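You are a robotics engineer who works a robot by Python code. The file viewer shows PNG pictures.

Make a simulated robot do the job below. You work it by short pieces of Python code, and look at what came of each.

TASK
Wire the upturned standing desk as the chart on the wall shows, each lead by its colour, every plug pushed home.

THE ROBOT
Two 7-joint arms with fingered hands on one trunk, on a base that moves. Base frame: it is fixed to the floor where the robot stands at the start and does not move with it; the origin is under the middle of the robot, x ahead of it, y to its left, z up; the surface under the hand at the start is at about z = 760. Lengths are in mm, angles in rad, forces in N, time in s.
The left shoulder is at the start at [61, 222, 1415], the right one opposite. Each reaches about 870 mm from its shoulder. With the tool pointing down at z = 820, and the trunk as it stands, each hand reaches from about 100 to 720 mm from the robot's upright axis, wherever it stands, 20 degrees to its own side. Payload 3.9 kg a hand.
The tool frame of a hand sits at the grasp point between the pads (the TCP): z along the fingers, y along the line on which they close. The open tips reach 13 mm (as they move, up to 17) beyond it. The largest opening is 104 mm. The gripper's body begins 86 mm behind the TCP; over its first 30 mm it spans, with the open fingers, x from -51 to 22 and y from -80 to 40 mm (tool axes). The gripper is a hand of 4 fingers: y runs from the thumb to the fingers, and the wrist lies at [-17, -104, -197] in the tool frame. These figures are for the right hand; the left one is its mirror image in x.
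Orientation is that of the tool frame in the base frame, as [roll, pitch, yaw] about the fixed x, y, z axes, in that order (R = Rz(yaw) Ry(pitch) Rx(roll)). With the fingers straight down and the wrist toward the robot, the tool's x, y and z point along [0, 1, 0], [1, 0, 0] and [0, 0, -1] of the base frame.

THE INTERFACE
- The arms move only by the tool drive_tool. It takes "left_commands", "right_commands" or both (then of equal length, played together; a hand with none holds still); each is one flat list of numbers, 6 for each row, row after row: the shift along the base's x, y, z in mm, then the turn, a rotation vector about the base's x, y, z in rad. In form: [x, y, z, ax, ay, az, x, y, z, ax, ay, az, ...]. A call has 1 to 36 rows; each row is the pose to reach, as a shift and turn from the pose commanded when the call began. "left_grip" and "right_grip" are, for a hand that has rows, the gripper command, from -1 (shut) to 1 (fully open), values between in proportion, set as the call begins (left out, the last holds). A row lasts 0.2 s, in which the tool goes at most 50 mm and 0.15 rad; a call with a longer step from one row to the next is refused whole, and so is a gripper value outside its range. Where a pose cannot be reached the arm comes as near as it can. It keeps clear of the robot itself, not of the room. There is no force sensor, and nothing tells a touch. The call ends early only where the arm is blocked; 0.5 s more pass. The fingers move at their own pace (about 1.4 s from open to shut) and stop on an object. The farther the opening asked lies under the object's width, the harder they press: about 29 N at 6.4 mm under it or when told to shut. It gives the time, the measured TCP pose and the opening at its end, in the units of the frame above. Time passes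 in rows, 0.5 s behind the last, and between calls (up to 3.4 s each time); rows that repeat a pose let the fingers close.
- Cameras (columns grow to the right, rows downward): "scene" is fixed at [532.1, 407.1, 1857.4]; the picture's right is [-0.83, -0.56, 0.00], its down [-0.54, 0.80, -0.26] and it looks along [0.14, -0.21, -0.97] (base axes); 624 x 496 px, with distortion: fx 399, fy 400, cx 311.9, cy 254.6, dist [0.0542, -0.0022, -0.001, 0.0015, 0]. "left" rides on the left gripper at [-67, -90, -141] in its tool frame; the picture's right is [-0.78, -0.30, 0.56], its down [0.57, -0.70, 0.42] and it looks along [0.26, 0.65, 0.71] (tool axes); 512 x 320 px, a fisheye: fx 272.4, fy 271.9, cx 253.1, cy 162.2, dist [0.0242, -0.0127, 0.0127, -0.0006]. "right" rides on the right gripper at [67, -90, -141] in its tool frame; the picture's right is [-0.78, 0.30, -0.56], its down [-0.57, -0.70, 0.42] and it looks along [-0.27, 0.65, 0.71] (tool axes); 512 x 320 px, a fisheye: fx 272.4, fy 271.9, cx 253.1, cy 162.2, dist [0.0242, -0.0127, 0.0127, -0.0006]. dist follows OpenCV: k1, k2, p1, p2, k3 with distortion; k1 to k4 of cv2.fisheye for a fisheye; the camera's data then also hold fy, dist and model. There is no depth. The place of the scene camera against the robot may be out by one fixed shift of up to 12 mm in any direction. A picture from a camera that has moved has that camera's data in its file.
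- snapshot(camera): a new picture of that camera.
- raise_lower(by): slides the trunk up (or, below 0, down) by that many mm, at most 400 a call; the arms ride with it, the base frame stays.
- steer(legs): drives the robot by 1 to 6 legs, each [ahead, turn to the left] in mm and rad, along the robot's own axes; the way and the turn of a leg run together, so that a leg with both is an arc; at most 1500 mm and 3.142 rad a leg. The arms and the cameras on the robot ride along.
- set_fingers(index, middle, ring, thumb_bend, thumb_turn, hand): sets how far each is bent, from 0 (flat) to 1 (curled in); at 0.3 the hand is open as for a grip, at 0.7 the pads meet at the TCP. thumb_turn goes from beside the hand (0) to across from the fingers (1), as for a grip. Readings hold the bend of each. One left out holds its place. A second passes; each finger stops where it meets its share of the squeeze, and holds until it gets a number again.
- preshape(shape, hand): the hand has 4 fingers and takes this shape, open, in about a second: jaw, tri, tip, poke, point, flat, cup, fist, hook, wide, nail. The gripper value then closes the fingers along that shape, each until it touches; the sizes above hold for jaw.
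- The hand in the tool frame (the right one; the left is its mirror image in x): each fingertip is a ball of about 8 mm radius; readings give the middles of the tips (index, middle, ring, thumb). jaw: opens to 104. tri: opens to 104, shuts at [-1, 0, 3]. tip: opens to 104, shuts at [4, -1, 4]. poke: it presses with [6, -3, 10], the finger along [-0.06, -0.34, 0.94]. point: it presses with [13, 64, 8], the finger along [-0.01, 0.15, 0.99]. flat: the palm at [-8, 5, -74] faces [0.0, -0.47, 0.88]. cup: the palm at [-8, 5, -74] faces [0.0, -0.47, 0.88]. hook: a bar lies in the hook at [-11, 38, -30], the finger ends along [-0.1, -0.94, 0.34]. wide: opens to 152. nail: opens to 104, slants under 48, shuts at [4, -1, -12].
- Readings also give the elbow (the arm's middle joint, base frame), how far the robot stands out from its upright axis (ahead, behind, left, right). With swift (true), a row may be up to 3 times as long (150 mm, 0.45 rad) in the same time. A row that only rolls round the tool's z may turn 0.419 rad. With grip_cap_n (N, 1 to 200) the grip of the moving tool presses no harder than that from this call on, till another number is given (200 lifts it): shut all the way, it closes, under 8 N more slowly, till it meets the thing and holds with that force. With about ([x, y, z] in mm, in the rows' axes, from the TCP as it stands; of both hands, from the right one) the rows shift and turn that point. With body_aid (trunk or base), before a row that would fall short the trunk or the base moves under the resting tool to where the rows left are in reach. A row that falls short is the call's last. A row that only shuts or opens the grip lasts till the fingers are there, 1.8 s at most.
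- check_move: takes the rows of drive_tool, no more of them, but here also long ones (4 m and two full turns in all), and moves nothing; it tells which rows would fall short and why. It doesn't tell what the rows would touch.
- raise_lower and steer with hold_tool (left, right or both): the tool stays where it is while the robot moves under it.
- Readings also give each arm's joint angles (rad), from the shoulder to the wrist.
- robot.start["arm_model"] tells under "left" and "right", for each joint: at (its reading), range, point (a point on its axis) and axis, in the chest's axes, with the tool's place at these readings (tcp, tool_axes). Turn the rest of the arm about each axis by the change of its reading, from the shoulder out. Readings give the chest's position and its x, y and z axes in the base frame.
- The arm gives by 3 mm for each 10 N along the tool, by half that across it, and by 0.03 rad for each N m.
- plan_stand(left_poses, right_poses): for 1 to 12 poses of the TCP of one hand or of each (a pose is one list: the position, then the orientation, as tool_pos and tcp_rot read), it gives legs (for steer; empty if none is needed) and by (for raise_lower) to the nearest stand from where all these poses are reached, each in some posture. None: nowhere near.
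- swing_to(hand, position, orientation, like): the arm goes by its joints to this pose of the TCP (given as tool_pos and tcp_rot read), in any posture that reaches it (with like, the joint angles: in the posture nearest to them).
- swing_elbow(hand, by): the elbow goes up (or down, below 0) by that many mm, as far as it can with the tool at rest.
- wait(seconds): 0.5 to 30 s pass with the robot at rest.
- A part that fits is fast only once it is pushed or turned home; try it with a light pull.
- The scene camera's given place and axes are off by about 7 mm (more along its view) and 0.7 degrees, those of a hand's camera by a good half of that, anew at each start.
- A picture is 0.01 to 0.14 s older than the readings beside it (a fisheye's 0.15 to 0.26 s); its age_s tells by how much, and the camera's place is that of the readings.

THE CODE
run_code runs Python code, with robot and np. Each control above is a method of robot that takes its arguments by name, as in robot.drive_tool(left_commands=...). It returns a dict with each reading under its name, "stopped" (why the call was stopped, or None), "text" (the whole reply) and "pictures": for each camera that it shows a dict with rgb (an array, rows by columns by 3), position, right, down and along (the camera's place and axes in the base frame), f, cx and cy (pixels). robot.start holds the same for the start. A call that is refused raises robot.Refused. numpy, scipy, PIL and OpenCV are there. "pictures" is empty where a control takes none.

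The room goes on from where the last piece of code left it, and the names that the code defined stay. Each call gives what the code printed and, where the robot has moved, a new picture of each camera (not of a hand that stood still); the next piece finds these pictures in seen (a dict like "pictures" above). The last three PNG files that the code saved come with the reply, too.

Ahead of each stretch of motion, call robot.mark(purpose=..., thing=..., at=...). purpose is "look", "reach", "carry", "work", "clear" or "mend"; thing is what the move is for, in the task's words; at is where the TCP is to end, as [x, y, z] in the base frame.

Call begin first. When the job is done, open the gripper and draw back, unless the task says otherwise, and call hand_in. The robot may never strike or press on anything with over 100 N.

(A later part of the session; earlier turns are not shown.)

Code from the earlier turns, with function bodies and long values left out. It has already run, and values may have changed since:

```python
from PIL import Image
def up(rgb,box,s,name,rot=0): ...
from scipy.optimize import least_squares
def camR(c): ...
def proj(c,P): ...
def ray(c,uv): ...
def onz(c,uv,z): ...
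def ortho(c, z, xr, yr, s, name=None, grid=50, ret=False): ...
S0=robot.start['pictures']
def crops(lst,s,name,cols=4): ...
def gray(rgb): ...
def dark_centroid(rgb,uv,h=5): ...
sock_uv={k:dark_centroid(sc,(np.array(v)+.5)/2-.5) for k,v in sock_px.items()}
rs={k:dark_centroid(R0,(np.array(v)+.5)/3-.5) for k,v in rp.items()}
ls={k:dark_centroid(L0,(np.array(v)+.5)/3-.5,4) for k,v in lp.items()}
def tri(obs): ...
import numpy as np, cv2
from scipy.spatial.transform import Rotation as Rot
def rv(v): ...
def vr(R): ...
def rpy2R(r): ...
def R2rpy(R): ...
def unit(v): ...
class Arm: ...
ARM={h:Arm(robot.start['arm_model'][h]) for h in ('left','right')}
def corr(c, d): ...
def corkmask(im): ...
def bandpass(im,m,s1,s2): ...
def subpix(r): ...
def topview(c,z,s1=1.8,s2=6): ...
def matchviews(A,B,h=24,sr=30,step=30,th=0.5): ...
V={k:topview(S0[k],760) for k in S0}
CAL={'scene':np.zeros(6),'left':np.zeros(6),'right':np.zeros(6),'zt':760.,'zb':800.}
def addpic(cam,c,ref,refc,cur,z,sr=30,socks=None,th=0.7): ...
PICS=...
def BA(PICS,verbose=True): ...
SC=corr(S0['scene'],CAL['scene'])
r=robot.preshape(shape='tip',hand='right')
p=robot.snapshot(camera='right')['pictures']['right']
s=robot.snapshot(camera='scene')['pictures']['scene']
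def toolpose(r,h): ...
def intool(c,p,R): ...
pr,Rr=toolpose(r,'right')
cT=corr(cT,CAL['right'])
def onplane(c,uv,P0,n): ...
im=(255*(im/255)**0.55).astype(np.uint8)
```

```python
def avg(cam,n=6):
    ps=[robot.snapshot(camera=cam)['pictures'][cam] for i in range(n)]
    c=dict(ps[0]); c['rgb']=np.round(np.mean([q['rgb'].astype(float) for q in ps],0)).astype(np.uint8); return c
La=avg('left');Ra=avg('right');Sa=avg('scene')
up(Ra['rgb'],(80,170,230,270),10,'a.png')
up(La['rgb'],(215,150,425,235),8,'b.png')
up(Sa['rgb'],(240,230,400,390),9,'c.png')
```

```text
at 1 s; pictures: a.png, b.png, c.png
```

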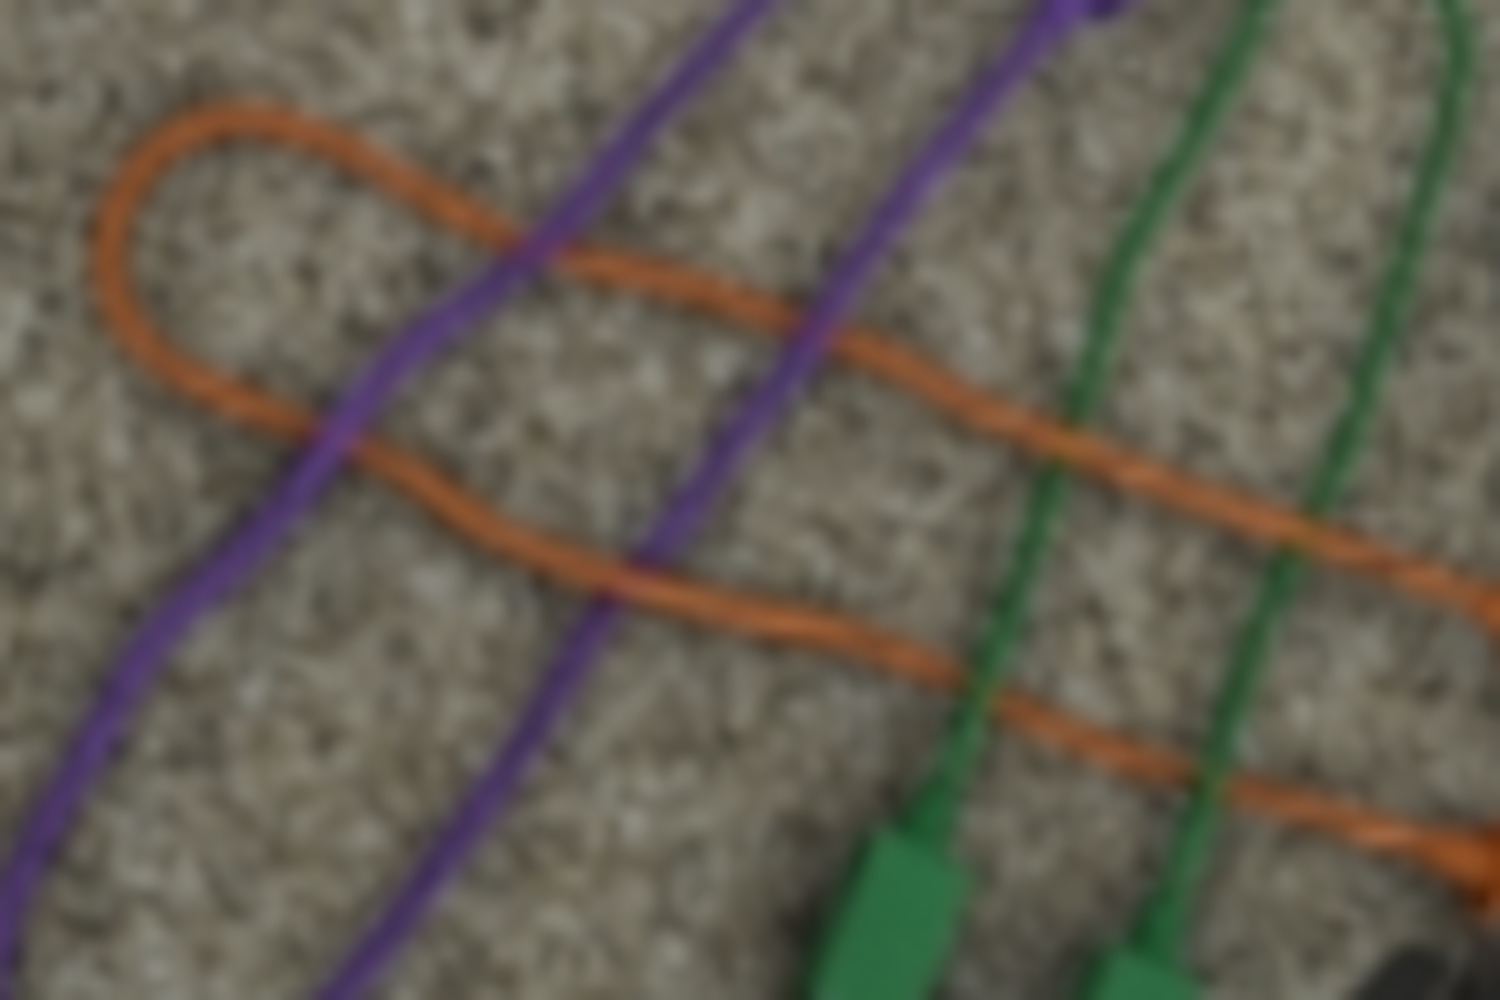

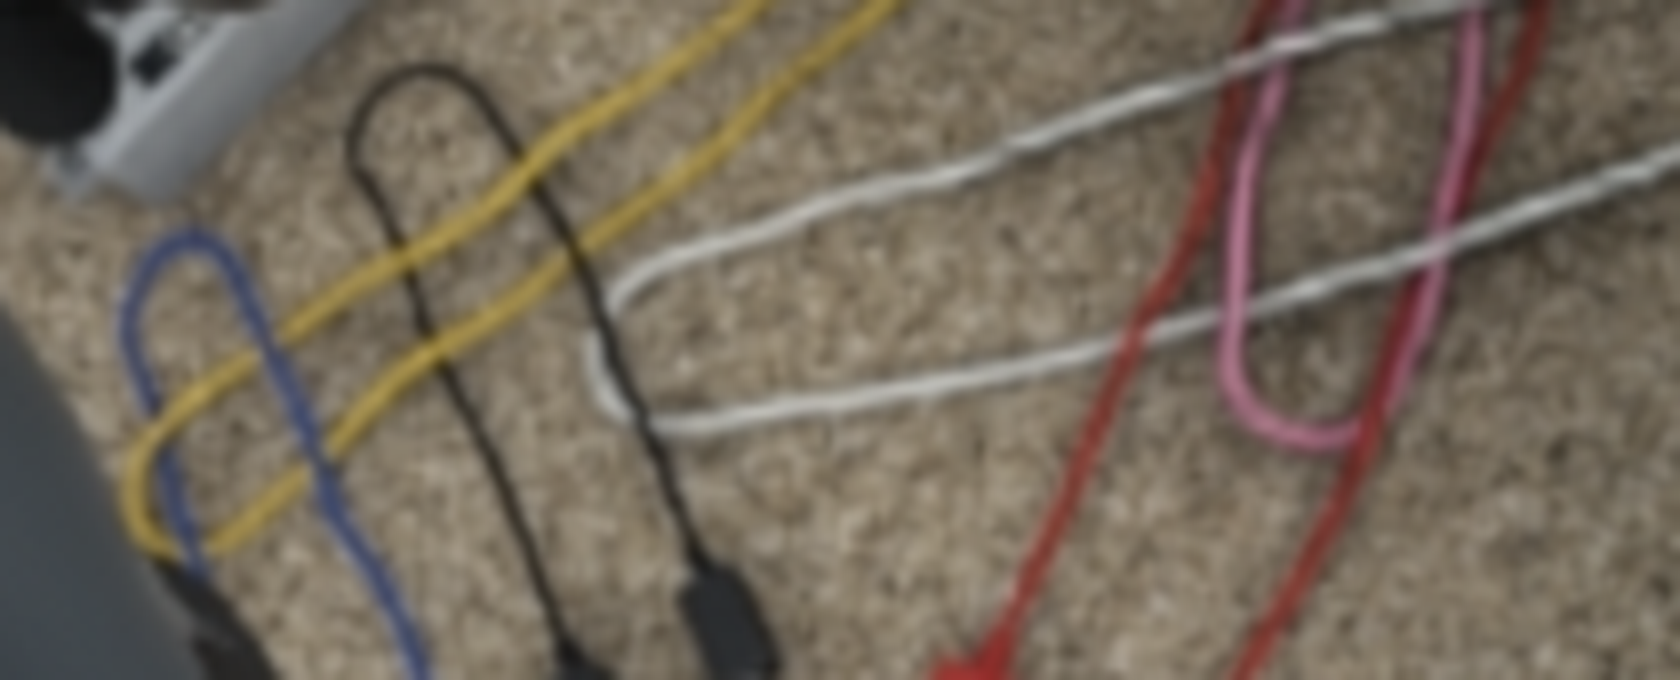

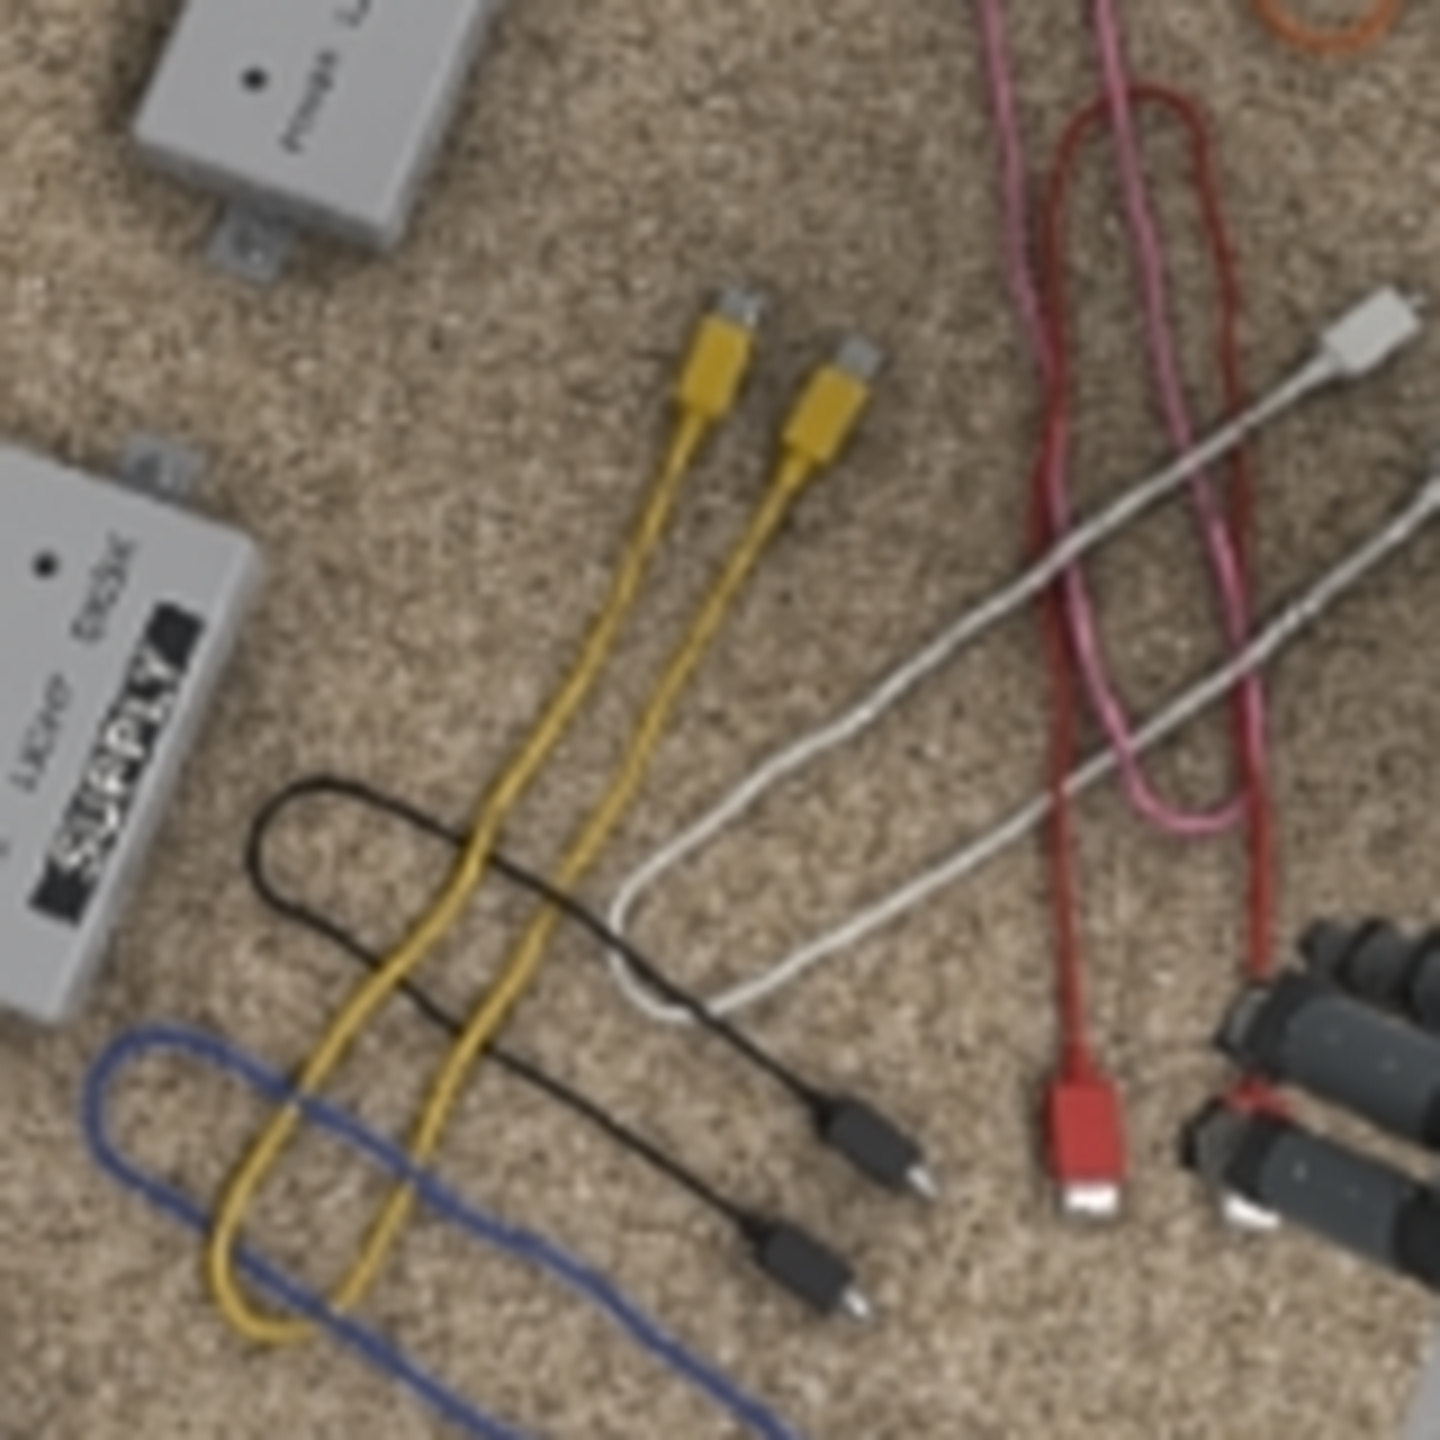

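```python
SOCK={k:onz(SC,sock_uv[k],CAL['zb']) for k in sock_uv}
Uv=unit((SOCK['C_POWER']-SOCK['C_BUMP'])*[1,1,0]); Fv=np.array([Uv[1],-Uv[0],0]); Zv=np.array([0,0,1.]); DA=np.arctan2(Fv[1],Fv[0]); print(DA)
def fu(P): P=np.asarray(P,float); return np.round([P[:2]@Fv[:2],P[:2]@Uv[:2]],1)
for k in SOCK: print(k,fu(SOCK[k]),end='; ')
def Rgrasp(h,axis,n,a=np.radians(60)):
    # plug axis and its top-face normal in the base frame -> tool axes
    z=np.cos(a)*axis-np.sin(a)*n; x=np.sin(a)*axis+np.cos(a)*n
    if h=='left': x=-x
    return np.array([x,np.cross(z,x),z]).T
PL={'green1':((530,-150),180),'green2':((532,-188),180),'orange1':((635,-240),-80),'orange2':((595,-248),-80),'purple1':((708,-78),-3),'purple2':((702,-112),-3),
'pink1':((672,20),-53),'pink2':((648,-8),-53),'white1':((497,70),-108),'white2':((448,78),-105),'yellow1':((660,195),-82),'yellow2':((623,188),-88),
'red1':((440,320),127),'red2':((398,295),122),'black1':((488,397),180),'black2':((493,358),180),'blue1':((422,480),180),'blue2':((424,442),180)}
def chest(f,u,hd,z):
    return f*Fv+u*Uv+z*Zv, rv(Zv*(DA+hd))
rng=np.random.default_rng(0)
def solve(h,p,R,cp,cR,seeds=6):
    A=ARM[h];best=None
    for s in range(seeds):
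        q=A.q0 if s==0 else np.r_[rng.uniform(0,1.2),rng.uniform(0,1.2),rng.uniform(-1,1),1.3,rng.uniform(-2,2),rng.uniform(-1.5,1.5),rng.uniform(-2,2)]
        q,e=A.ik(cR.T@(p-cp),cR.T@R,q,it=40)
        mg=np.minimum(q-A.rng[:,0],A.rng[:,1]-q).min()
        sc_=(e>1.5,-mg if e<=1.5 else e)
        if best is None or sc_<best[0]: best=(sc_,q,e,mg)
    return best[1:]
def wristd(h,p,R,cp,cR):
    w=p+R@np.array([-16.8 if h=='right' else 16.8,-104.4,-196.6]); s=cp+cR@np.array([70,-223 if h=='right' else 223,0]); return np.linalg.norm(w-s)
print()
for z in (1150,):
  cp,cR=chest(130,10,0,z)
  for k in SOCK:
    print(k,[ (h,int(wristd(h,SOCK[k]+[0,0,25],Rgrasp(h,-Zv,-Fv),cp,cR))) for h in ('left','right')])
  for k,(xy,an) in PL.items():
    d=np.array([np.cos(np.radians(an)),np.sin(np.radians(an)),0])
    o=[]
    for h in ('left','right'):
        p_=np.r_[xy,772.];R_=Rgrasp(h,d,Zv);q,e,mg=solve(h,p_,R_,cp,cR)
        o.append((h,int(wristd(h,p_,R_,cp,cR)),round(e,1),np.round(q,1)))
    print(k,*o)
```

```text
0.2309027568039911
C_POWER [842.    5.8]; C_LEFT [842. -36.]; C_RIGHT [842.  -77.9]; C_TIMER [ 842.  -119.6]; C_KEYS [ 841.7 -161.5]; C_BUMP [ 842.  -203.1]; TIMER [ 975.5 -217.3]; RMOTOR [ 822.  -381.3]; SENSOR [ 643.3 -406.6]; KEYPAD [ 474.1 -392.6]; S_DESK [842.1 164.4]; S_LIGHT [842.3 209.2]; S_AUX [842.2 254. ]; LIGHTBAR [976.2 288.6]; LMOTOR [822.5 423.1]; D_POWER [643.4 426.4]; D_LAMP [643.4 470.2]; CHARGER [474.  433.5]; 
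C_POWER [('left', 539), ('right', 537)]
C_LEFT [('left', 550), ('right', 530)]
C_RIGHT [('left', 564), ('right', 525)]
C_TIMER [('left', 580), ('right', 525)]
C_KEYS [('left', 599), ('right', 527)]
C_BUMP [('left', 621), ('right', 533)]
TIMER [('left', 735), ('right', 658)]
RMOTOR [('left', 718), ('right', 575)]
SENSOR [('left', 640), ('right', 461)]
KEYPAD [('left', 573), ('right', 372)]
S_DESK [('left', 526), ('right', 591)]
S_LIGHT [('left', 531), ('right', 614)]
S_AUX [('left', 540), ('right', 638)]
LIGHTBAR [('left', 669), ('right', 761)]
LMOTOR [('left', 586), ('right', 734)]
D_POWER [('left', 461), ('right', 640)]
D_LAMP [('left', 491), ('right', 677)]
CHARGER [('left', 388), ('right', 593)]
green1 ('left', 632, np.float64(0.0), array([ 1.1, -0.2, -1.1,  0.9,  1.7, -1.2, -0.6])) ('right', 463, np.float64(0.0), array([ 0.2,  1.3, -0.5,  1.9,  2.1, -1.3, -0.9]))
green2 ('left', 653, np.float64(60.2), array([ 1.3, -0.4, -1.1,  0.5,  1.8, -1.2, -0.7])) ('right', 474, np.float64(0.0), array([ 0.7,  1.5, -1.5,  1.6, -0.6,  1.1,  1.6]))
orange1 ('left', 600, np.float64(0.0), array([ 0.9, -0.4, -1.5,  0.9,  0.1, -0.9,  2. ])) ('right', 524, np.float64(0.0), array([ 1.2,  1.1, -1.7,  1.7,  1.7, -1.8, -2.1]))
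orange2 ('left', 582, np.float64(0.0), array([ 0.8, -0.4, -1.5,  1.1, -0. , -1. ,  2. ])) ('right', 487, np.float64(0.0), array([ 1.2,  1.2, -1.7,  1.8,  1.7, -1.7, -2. ]))
purple1 ('left', 670, np.float64(225.6), array([ 0.9, -0.4, -1. ,  0.6, -0.2, -1.8,  2.8])) ('right', 460, np.float64(0.0), array([ 1.4,  0.9, -1.8,  1.6, -2.2,  1.6,  0.1]))
purple2 ('left', 689, np.float64(225.5), array([ 1.4, -0.4, -1. ,  0.3, -2.8,  1.6, -0.4])) ('right', 442, np.float64(0.0), array([ 0.1, -0.1, -0.3,  1.7, -0.9, -1.7,  2.2]))
pink1 ('left', 491, np.float64(0.0), array([ 1.6,  0.2, -1.9,  1.5, -2.4,  1. , -0.5])) ('right', 596, np.float64(106.6), array([ 0.7, -0.4,  0.3,  0.8, -1.1, -2. ,  3. ]))
pink2 ('left', 486, np.float64(0.0), array([ 0.3, -0.1, -1. ,  1.5, -0.5, -1.2,  1.8])) ('right', 563, np.float64(0.0), array([ 1.5,  0.5, -1.8,  1.5,  1.8, -1.8, -2.2]))
white1 ('left', 368, np.float64(0.0), array([ 0.9,  1. , -1.7,  2.2,  0.1, -0.5,  1.8])) ('right', 539, np.float64(0.0), array([ 1.1,  0.6, -1.4,  1.6,  2. , -1.6, -1.2]))
white2 ('left', 324, np.float64(0.0), array([ 0.4,  1. , -1. ,  2.2, -2.4,  0.7, -2.2])) ('right', 511, np.float64(0.0), array([ 1.2,  0.5, -1.7,  1.4, -1. ,  1.5,  1.6]))
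yellow1 ('left', 454, np.float64(0.0), array([ 0.8,  0.9, -1.2,  1.6, -2.2,  0.5, -2. ])) ('right', 730, np.float64(83.4), array([ 1.4, -0.2, -1.3,  0.3,  1.6, -2. , -2.1]))
yellow2 ('left', 432, np.float64(0.0), array([ 0.9,  1. , -1.3,  1.7, -2.1,  0.4, -2.1])) ('right', 703, np.float64(58.5), array([ 1.3, -0.1, -1.2,  0.6,  1.6, -2. , -1.8]))
red1 ('left', 499, np.float64(0.0), array([ 1.2,  0.9, -1.6,  1.8,  2. , -1.6, -1.5])) ('right', 433, np.float64(0.0), array([ 0.6,  0.4, -1.4,  1.9,  0.1, -0.9,  1.5]))
red2 ('left', 459, np.float64(0.0), array([ 1.2,  0.9, -1.7,  1.6, -1.2,  1.6,  1.4])) ('right', 394, np.float64(0.0), array([ 0.2,  0.3, -1.3,  2. , -0.1, -1.1,  1.3]))
black1 ('left', 556, np.float64(0.0), array([ 0.9,  1.1, -1.4,  1.1, -0.9,  1.6,  1.6])) ('right', 617, np.float64(0.0), array([ 1.4,  0. , -1.9,  0.8, -0.3,  0.7,  2.2]))
black2 ('left', 546, np.float64(0.0), array([ 0.9,  1. , -1.3,  1.2, -1. ,  1.5,  1.7])) ('right', 591, np.float64(0.0), array([ 1.4,  0.2, -1.9,  1. , -0.3,  0.7,  2.2]))
blue1 ('left', 546, np.float64(0.0), array([ 0.7,  1.2, -1.2,  1.2, -1. ,  1.6,  1.4])) ('right', 648, np.float64(2.8), array([ 1.2, -0.4, -1.2,  0.6,  1.7, -0.9, -0.3]))
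blue2 ('left', 527, np.float64(0.0), array([ 1. ,  1.3, -1.7,  1.3, -0.8,  1.4,  1.4])) ('right', 618, np.float64(0.0), array([ 1.1, -0.1, -1.2,  1. ,  1.5, -0.9, -0.1]))
at 1 s; pictures: none, as the robot has not moved
```

```python
LC=corr(corr(La,CAL['left']),PICS[1]['d']); SCa=corr(Sa,CAL['scene'])
up(La['rgb'],(330,100,512,320),5,'a.png'); up(Sa['rgb'],(380,260,624,440),6,'b.png')
a=ortho(SCa,250,(-300,450),(-350,450),1);b=ortho(LC,250,(-300,450),(-350,450),1)
Image.fromarray(np.hstack([a,b])).save('c.png')
print(fu(onz(SCa,np.array([[462,143],[440,205],[420,270],[380,440.]]),CAL['zt'])), fu(LC['position']))
```

```text
Traceback (most recent call last):
  File "code12", line 6, in <module>
    print(fu(onz(SCa,np.array([[462,143],[440,205],[420,270],[380,440.]]),CAL['zt'])), fu(LC['position']))
          ~~^^^^^^^^^^^^^^^^^^^^^^^^^^^^^^^^^^^^^^^^^^^^^^^^^^^^^^^^^^^^^^^^^^^^^^^^^
  File "code11", line 4, in fu
    def fu(P): P=np.asarray(P,float); return np.round([P[:2]@Fv[:2],P[:2]@Uv[:2]],1)
                                                       ~~~~~^~~~~~~
ValueError: matmul: Input operand 1 has a mismatch in its core dimension 0, with gufunc signature (n?,k),(k,m?)->(n?,m?) (size 2 is different from 3)
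at 1 s; pictures: a.png, b.png, c.png
```

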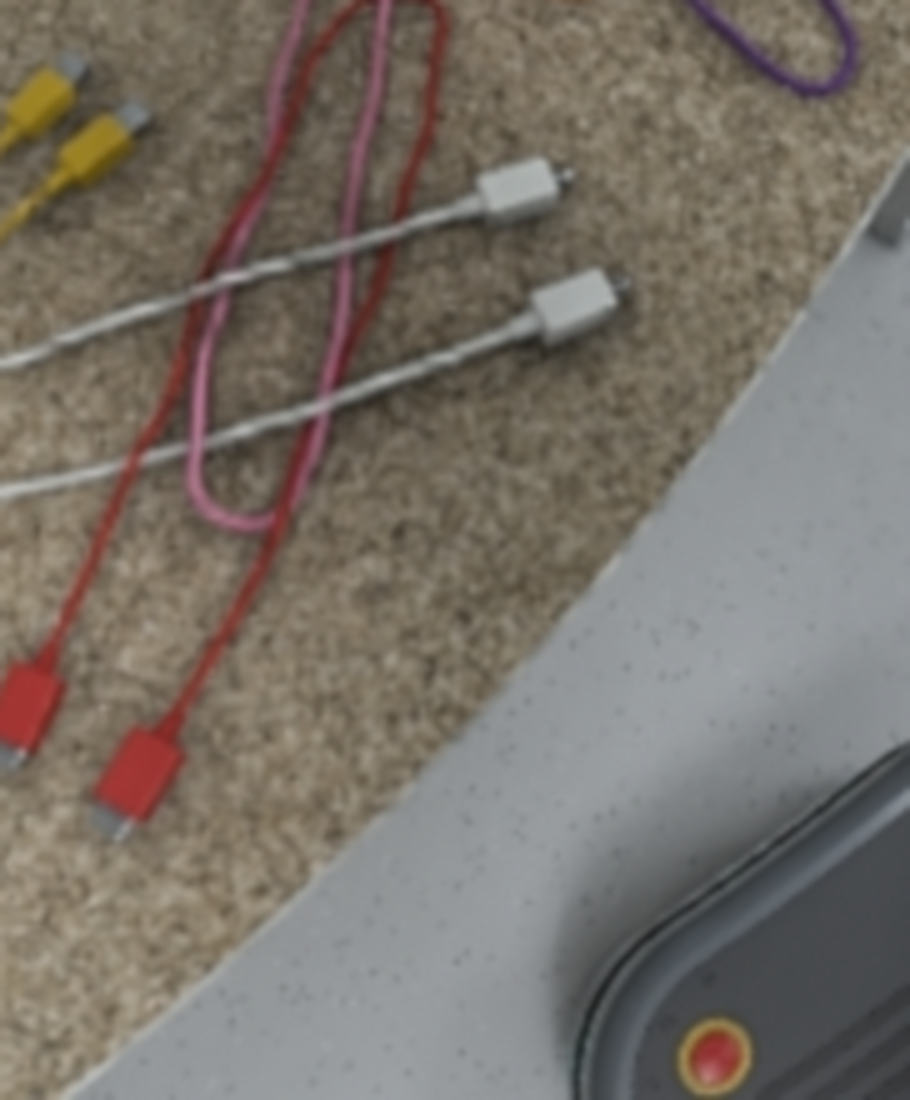

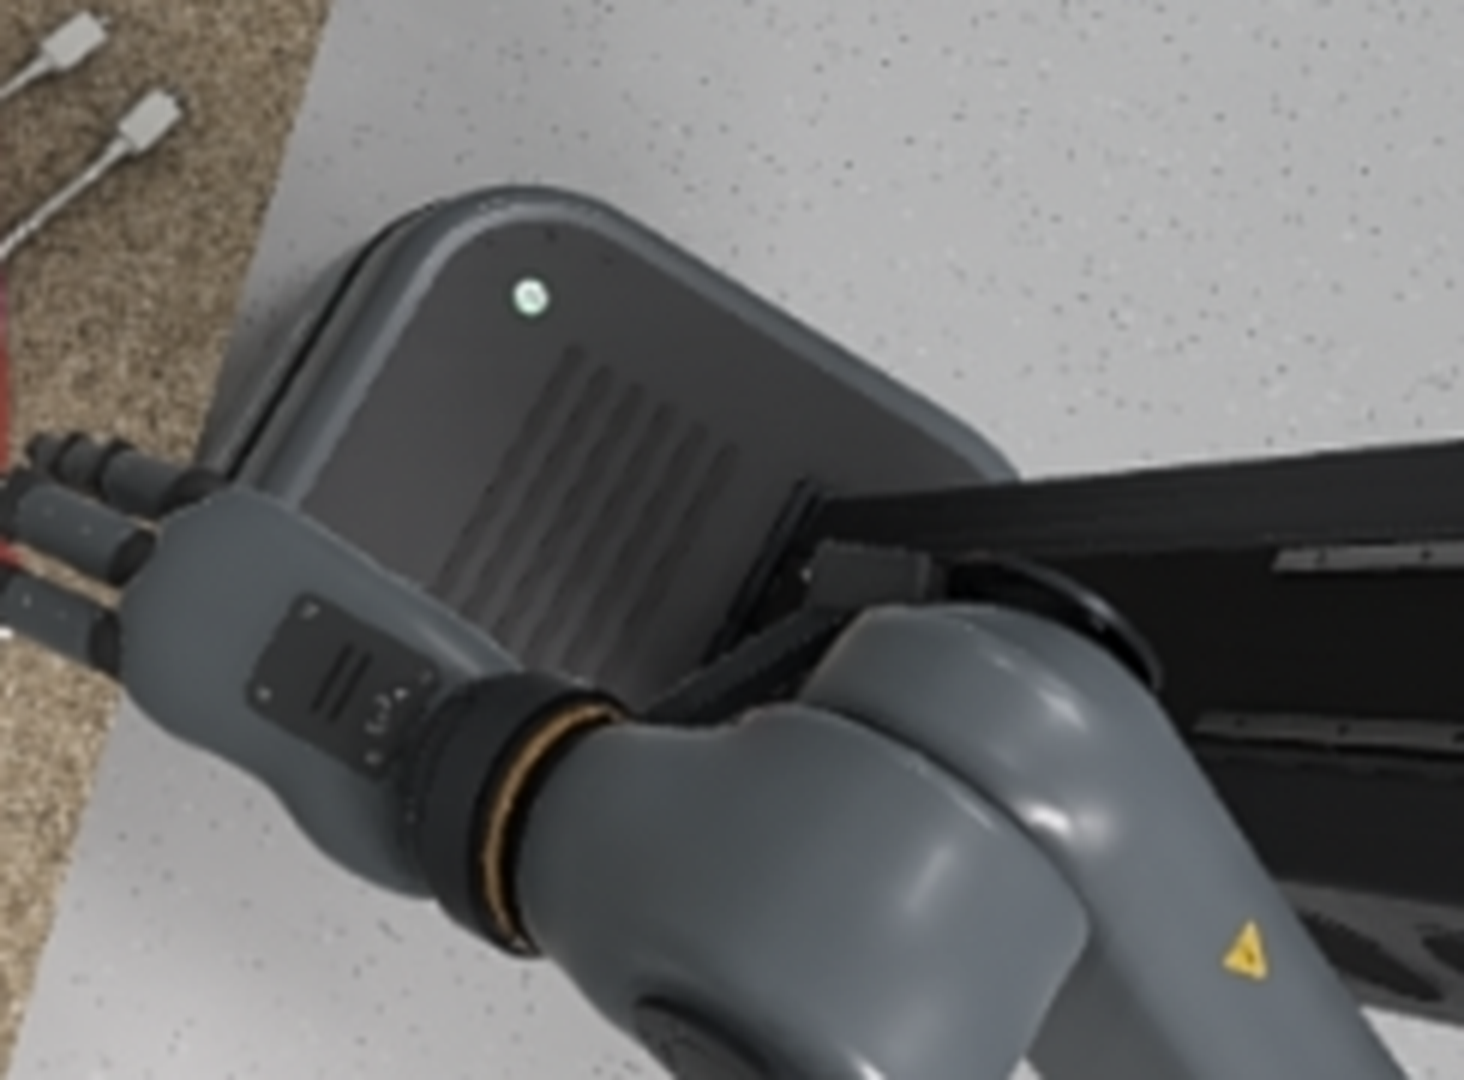

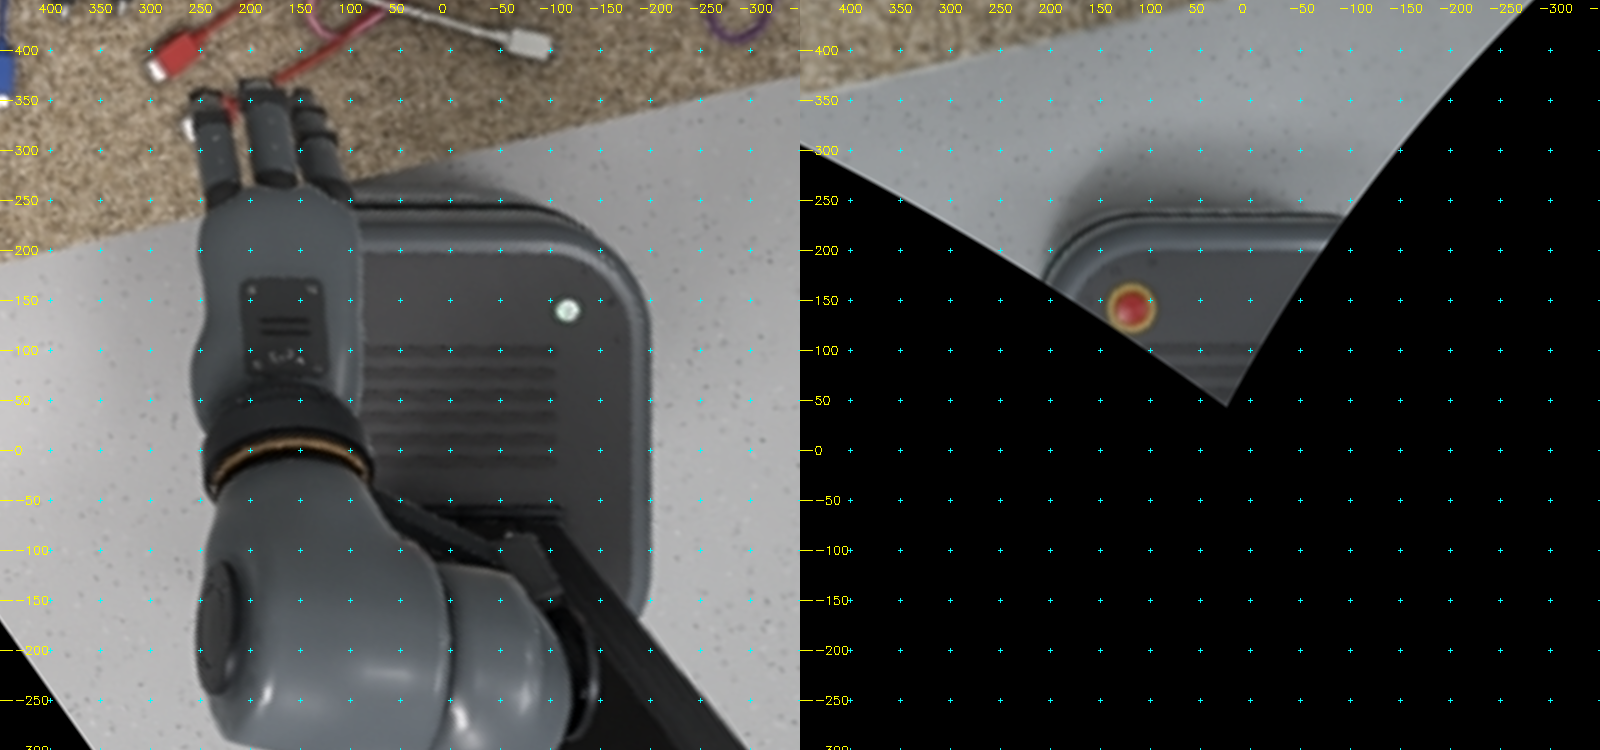

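```python
def fu(P): P=np.asarray(P,float); return np.round(np.stack([P@Fv,P@Uv],-1) if P.shape[-1]==3 else np.stack([P@Fv[:2],P@Uv[:2]],-1),1)
def W(f,u,z): return f*Fv+u*Uv+z*Zv
from scipy.interpolate import CubicSpline, PchipInterpolator
from scipy.spatial.transform import Slerp, RotationSpline
STATE={'r':r}
def pose(h): return toolpose(STATE['r'],h)
def path(p0,R0,ways,vmax=36,wmax=0.11,n=None,dense=400):
    # smooth path through the waypoints, eased at both ends -> list of (p,R)
    P=np.array([p0]+[w[0] for w in ways]);Rs=[R0]+[w[1] for w in ways]
    seg=[max(np.linalg.norm(P[i+1]-P[i])/vmax,np.linalg.norm(vr(Rs[i+1]@Rs[i].T))/wmax,1e-3) for i in range(len(ways))]
    t=np.r_[0,np.cumsum(seg)];tt=np.linspace(0,t[-1],dense)
    pp=PchipInterpolator(t,P)(tt) if len(ways)>1 else P[0]+(P[1]-P[0])*(tt/t[-1])[:,None]
    RR=Slerp(t,Rot.from_matrix(np.array(Rs)))(tt)
    ds=np.maximum(np.linalg.norm(np.diff(pp,axis=0),axis=1)/vmax,(RR[1:]*RR[:-1].inv()).magnitude()/wmax)+1e-9
    s=np.r_[0,np.cumsum(ds)];L=s[-1]
    if n is None: n=int(np.ceil(L+1.6))
    v=np.minimum(1,np.minimum((np.arange(n)+1)/2.2,(n-np.arange(n))/2.6)); k=np.cumsum(v)/v.sum()*L
    ti=np.clip(np.interp(k,s,tt),0,t[-1]); ti[-1]=t[-1]
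    pi=np.array([np.interp(ti,tt,pp[:,j]) for j in range(3)]).T; Ri=Slerp(t,Rot.from_matrix(np.array(Rs)))(ti).as_matrix()
    return list(zip(pi,Ri))
def torows(p0,R0,pl): return [float(x) for p,R in pl for x in np.r_[p-p0,vr(R@R0.T)]]
def plan(ways,start=None,**kw):
    # ways: {hand:[(p,R),...]}
    st={h:(start[h] if start and h in start else pose(h)) for h in ways}
    n=max(len(path(*st[h],ways[h],**kw)) for h in ways)
    return {h+'_commands':torows(*st[h],path(*st[h],ways[h],n=n,**kw)) for h in ways}
def brief(r,hs=('left','right')):
    print('t',r['time'],'stopped',r['stopped'],'chest',r['chest position'],'base',r['robot x, y, heading'])
    for h in hs: print(h,r[h+'_tool_pos'],fu(np.array(r[h+'_tool_pos'])),r[h+'_tcp_rot'],'open',r[h+'_opening'],'q',r[h+'_joint angles'],'elbow',r[h+'_elbow'],'tips',r[h+'_fingertips'][0],r[h+'_fingertips'][3])
LOG=[]
def drive(cmd,**kw):
    r=robot.drive_tool(**cmd,**kw); STATE['r']=r; LOG.append(r); brief(r,[h for h in ('left','right') if h+'_commands' in cmd]); return r
def check(cmd): 
    c=robot.check_move(**cmd); print(c['text']); return c
def dirv(deg): return np.array([np.cos(np.radians(deg)),np.sin(np.radians(deg)),0])
Rg=Rgrasp('right',dirv(181),Zv); Rl=Rgrasp('left',dirv(-85),Zv)
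cmd=plan({'right':[(np.array([500,-140,990.]),Rg)],'left':[(W(655,45,1010),Rl)]})
print(len(cmd['left_commands'])//6); c=check(cmd); print(c.keys())
```

```text
17
every row is in reach
left fingertips at the last pose, as now bent (base frame): [[687.0, 187.0, 1014.0], [686.0, 207.0, 1001.0], [684.0, 229.0, 993.0], [568.0, 188.0, 1009.0]]
right fingertips at the last pose, as now bent (base frame): [[489.0, -82.0, 993.0], [531.0, -142.0, 1020.0], [553.0, -146.0, 1019.0], [502.0, -200.0, 989.0]]
dict_keys(['stopped', 'text', 'every row is in reach', 'left fingertips at the last pose, as now bent (base frame)', 'right fingertips at the last pose, as now bent (base frame)', 'pictures'])
at 1 s; pictures: scene
```

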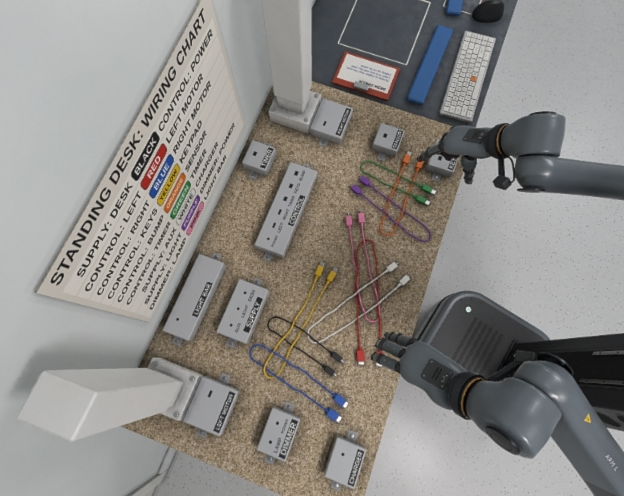

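```python
robot.mark(purpose='reach',thing='green lead plug (right hand), yellow lead plug (left hand)',at=[500,-140,990])
r=robot.preshape(shape='tip',hand='left'); STATE['r']=r
cmd=plan({'right':[(np.array([500,-140,990.]),Rg)],'left':[(W(655,45,1010),Rl)]})
r=drive(cmd,left_grip=-0.56,right_grip=-0.56)
print(r['left_bend'],r['right_bend'],r['right_fingertips'])
print({k:v['age_s'] for k,v in r['pictures'].items()})
```

```text
t 5.7 stopped None chest [0.4, 0.7, 1414.1] base [3.2, -2.1, -0.002]
left [627.6, 194.9, 1007.9] [655.5  46.1] [-3.136, 0.523, 1.655] open 23.6 q [0.218, 0.232, -0.077, 1.599, 0.553, -1.035, 0.36] elbow [166.6, 284.6, 1142.9] tips [-7.9, 17.8, 3.7] [0.3, -20.1, 3.2]
right [500.4, -139.7, 991.7] [ 455.1 -250.5] [3.134, -0.521, -3.124] open 23.8 q [0.628, 0.421, -0.436, 1.15, 1.429, -1.751, -0.962] elbow [272.3, -307.2, 1215.8] tips [7.9, 18.6, 3.7] [0.3, -19.5, 3.0]
[0.62, 0.93, 0.95, 0.61, 1.0] [0.62, 0.93, 0.95, 0.61, 1.0] [[7.9, 18.6, 3.7], [-10.8, -2.8, -45.5], [-29.7, -6.8, -52.7], [0.3, -19.5, 3.0]]
{}
at 6 s; pictures: scene, right, left
```

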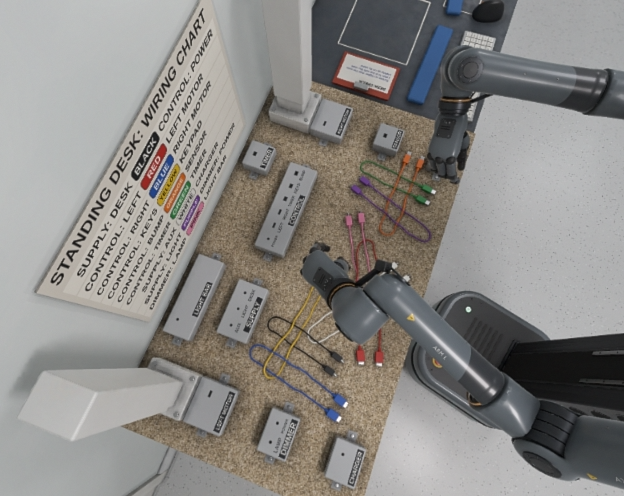

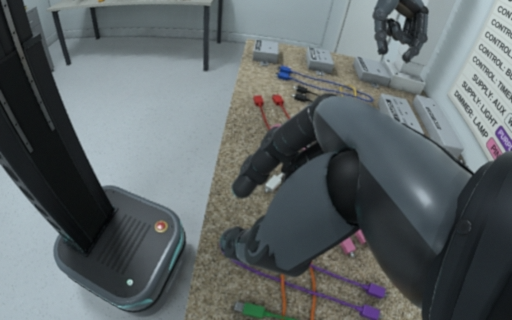

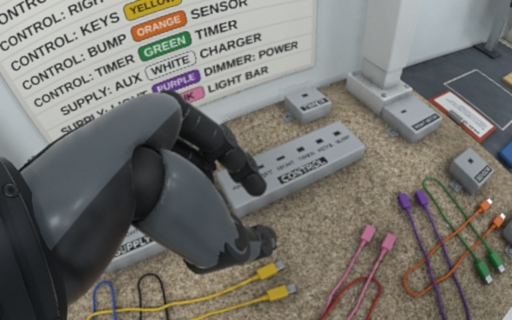

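```python
def gam(rgb,g=0.6): return (255*(rgb/255.)**g).astype(np.uint8)
Ra=avg('right',4);La=avg('left',4)
up(gam(Ra['rgb']),(360,0,445,75),14,'a.png')
up(gam(La['rgb']),(150,80,330,290),7,'b.png')
def lookfix(cam,c): return corr(c,CAL[cam])
REF=topview(SCa,CAL['zt'])
for cam,c in (('right',Ra),('left',La)):
    p_=addpic(cam,c,REF,SCa,lookfix(cam,c),CAL['zt'],sr=14); print(cam,len(p_['uv'])); p_['r']=r; PICS.append(p_)
BA(PICS)
```

```text
right 40
left 131
scene [ 0.0041  0.0055  0.0021 -8.3921 -3.5445 15.1383]
left [-0.012   0.0041 -0.002  -0.8095  1.6606  3.7548]
right [-0.0035  0.0031 -0.0005  3.8969  0.1468  1.573 ]
zt 759.3097
zb 795.6078
sd [0.0008 0.0011 0.0023 1.646  1.4309 2.7627 0.0016 0.0018 0.0021 1.2094 1.2657 1.364  0.0016 0.0019 0.0022 0.9973 1.2688 1.1041 2.0872 2.0221]
right 154 med 0.052 sock [-0.05 -0.07 -0.05 -0.06  0.05  0.01  0.06 -0.02  0.1   0.09  0.08  0.03 -0.09  0.03] d [ 0.0004 -0.0009 -0.0001  0.3995  0.1165 -0.0027]
left 204 med 0.063 sock [ 0.02  0.03 -0.11  0.01  0.08 -0.09 -0.01 -0.02  0.14 -0.06  0.01 -0.12  0.11  0.02  0.03 -0.11] d [-0.0013  0.003  -0.001   0.0226  0.2208  0.3618]
right 40 med 0.068 sock [] d [-0.0009  0.0014  0.     -0.0941 -0.1051  0.0665]
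left 131 med 0.059 sock [] d [-0.0006 -0.0024  0.0007 -0.0869 -0.0924 -0.2102]
at 6 s; pictures: a.png, b.png
```

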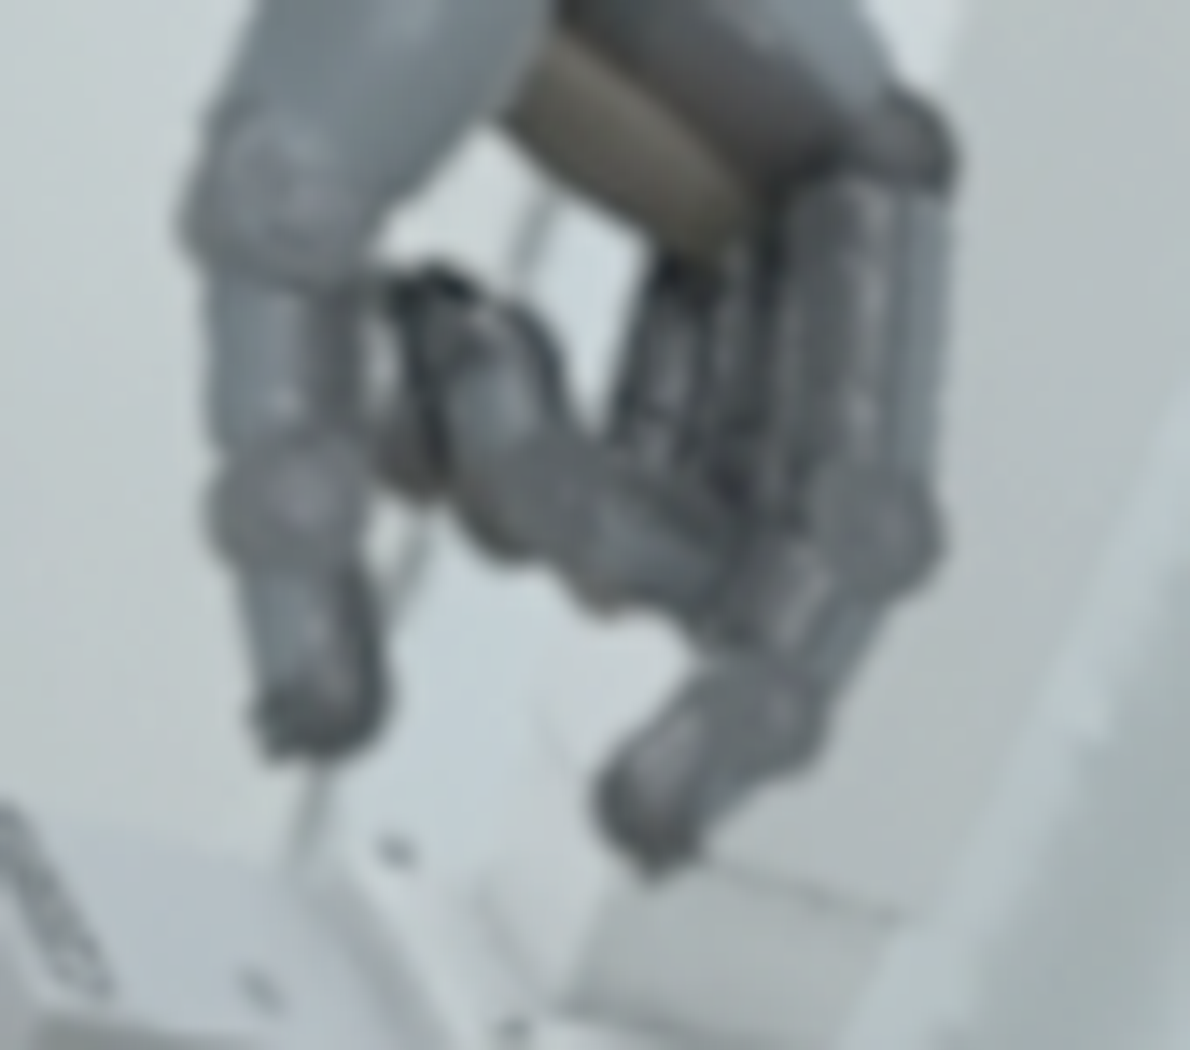

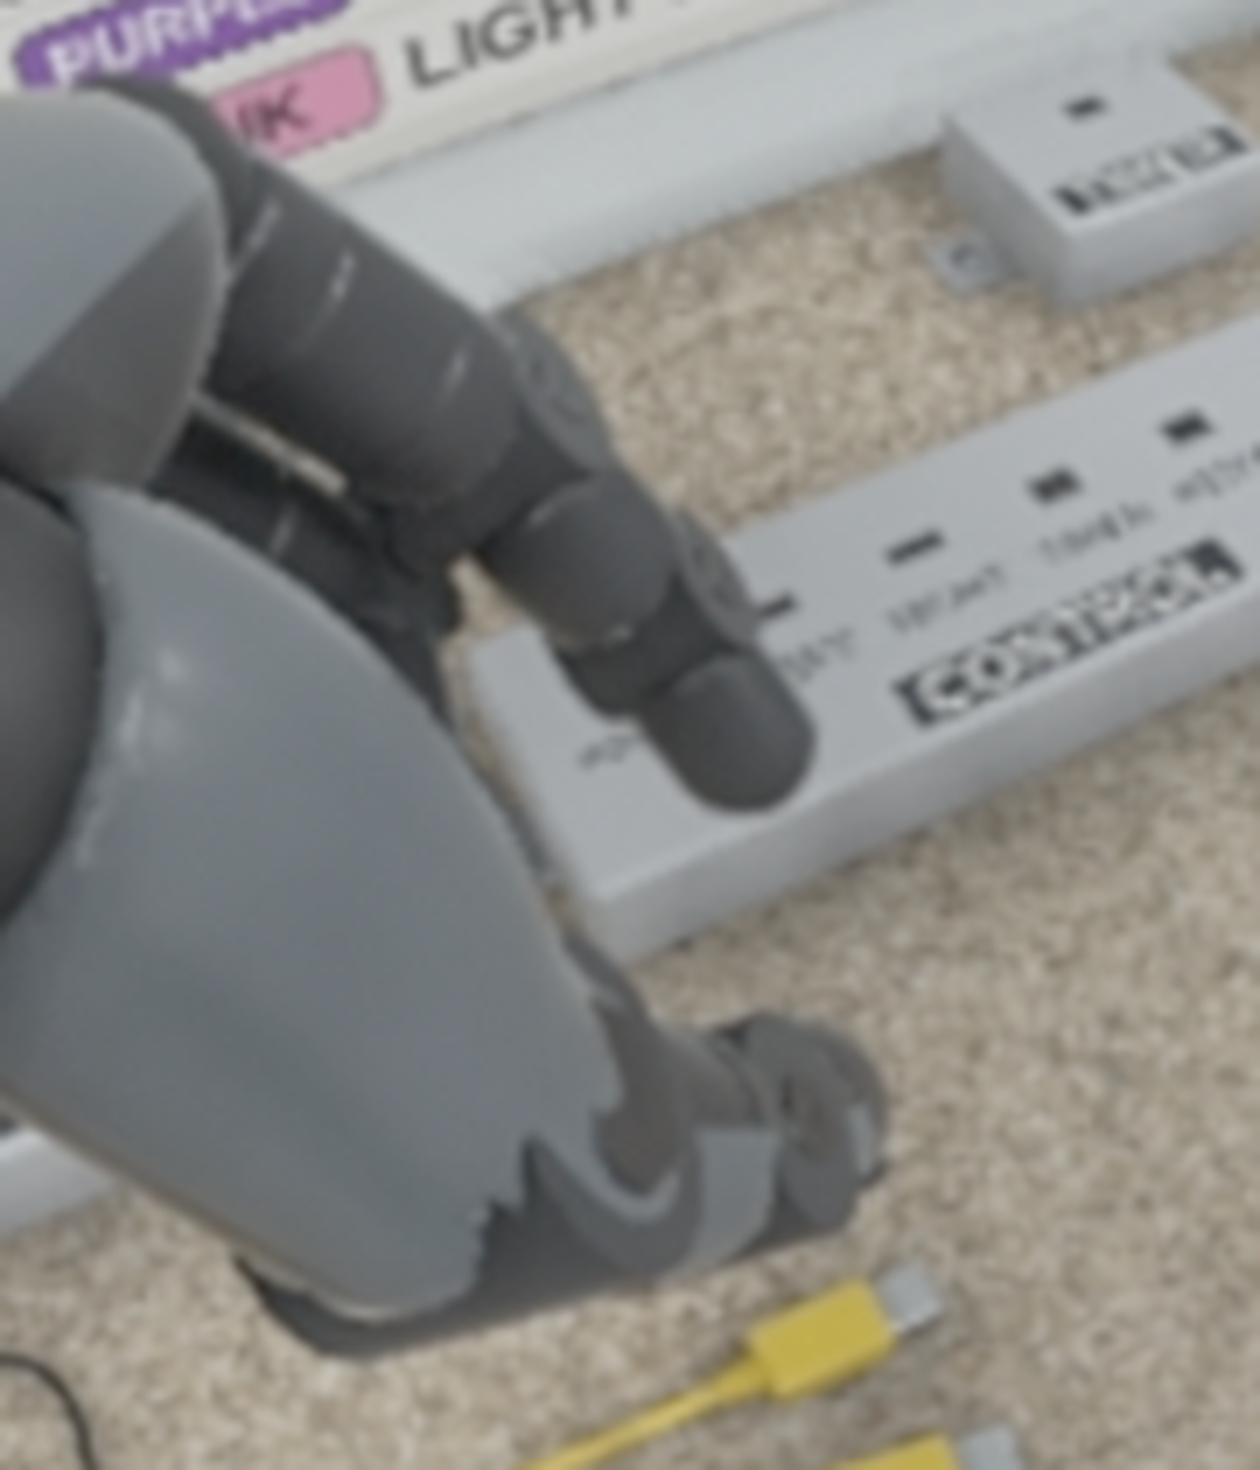

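```python
robot.mark(purpose='reach',thing='green lead plug',at=[500,-140,990])
r=robot.raise_lower(by=-230,hold_tool='both'); STATE['r']=r; brief(r)
if not r['stopped']:
    r=robot.steer(legs=[[188,0.231]],hold_tool='both'); STATE['r']=r; brief(r); print(r['text'][:300])
```

```text
t 9.6 stopped None chest [0.1, 0.3, 1184.2] base [3.2, -2.1, -0.002]
left [628.0, 195.4, 1008.2] [656.1  46.5] [-3.141, 0.524, 1.658] open 23.6 q [0.471, 0.349, 0.019, 1.923, 0.618, -1.553, 0.628] elbow [238.3, 305.1, 956.6] tips [-7.9, 17.8, 3.7] [0.3, -20.1, 3.2]
right [501.8, -139.3, 991.7] [ 456.6 -250.4] [3.137, -0.523, -3.125] open 23.8 q [0.763, 0.579, -0.244, 1.559, 1.731, -2.009, -0.459] elbow [298.1, -343.8, 1037.4] tips [7.9, 18.6, 3.7] [0.3, -19.5, 3.0]
t 14.5 stopped None chest [188.0, 22.4, 1182.4] base [188.2, 25.7, 0.231]
left [629.3, 195.7, 1009.8] [657.4  46.5] [-3.138, 0.526, 1.664] open 23.6 q [0.211, 0.25, -0.267, 2.436, 0.529, -1.7, 0.757] elbow [283.5, 333.0, 912.7] tips [-7.9, 17.8, 3.7] [0.3, -20.1, 3.2]
right [504.4, -139.5, 991.6] [ 459.1 -251.2] [3.137, -0.523, -3.118] open 23.8 q [-0.136, 0.77, 0.386, 2.463, 2.016, -1.97, -0.216] elbow [346.9, -385.3, 982.7] tips [7.9, 18.6, 3.7] [0.3, -19.5, 3.0]
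time: 14.5
left_tool_pos: [629.3, 195.7, 1009.8]
left_tcp_rot: [-3.138, 0.526, 1.664]
left_opening: 23.6
left_shape: tip
left_bend: [0.62, 0.93, 0.95, 0.61, 1.0]
left_fingertips: [[-7.9, 17.8, 3.7], [11.2, -4.4, -44.9], [29.5, -7.4, -53.8], [0.3, -20.1, 3.2]]
left_joint angles: [0.211, 0.25, -0.267,
at 15 s; pictures: scene
```

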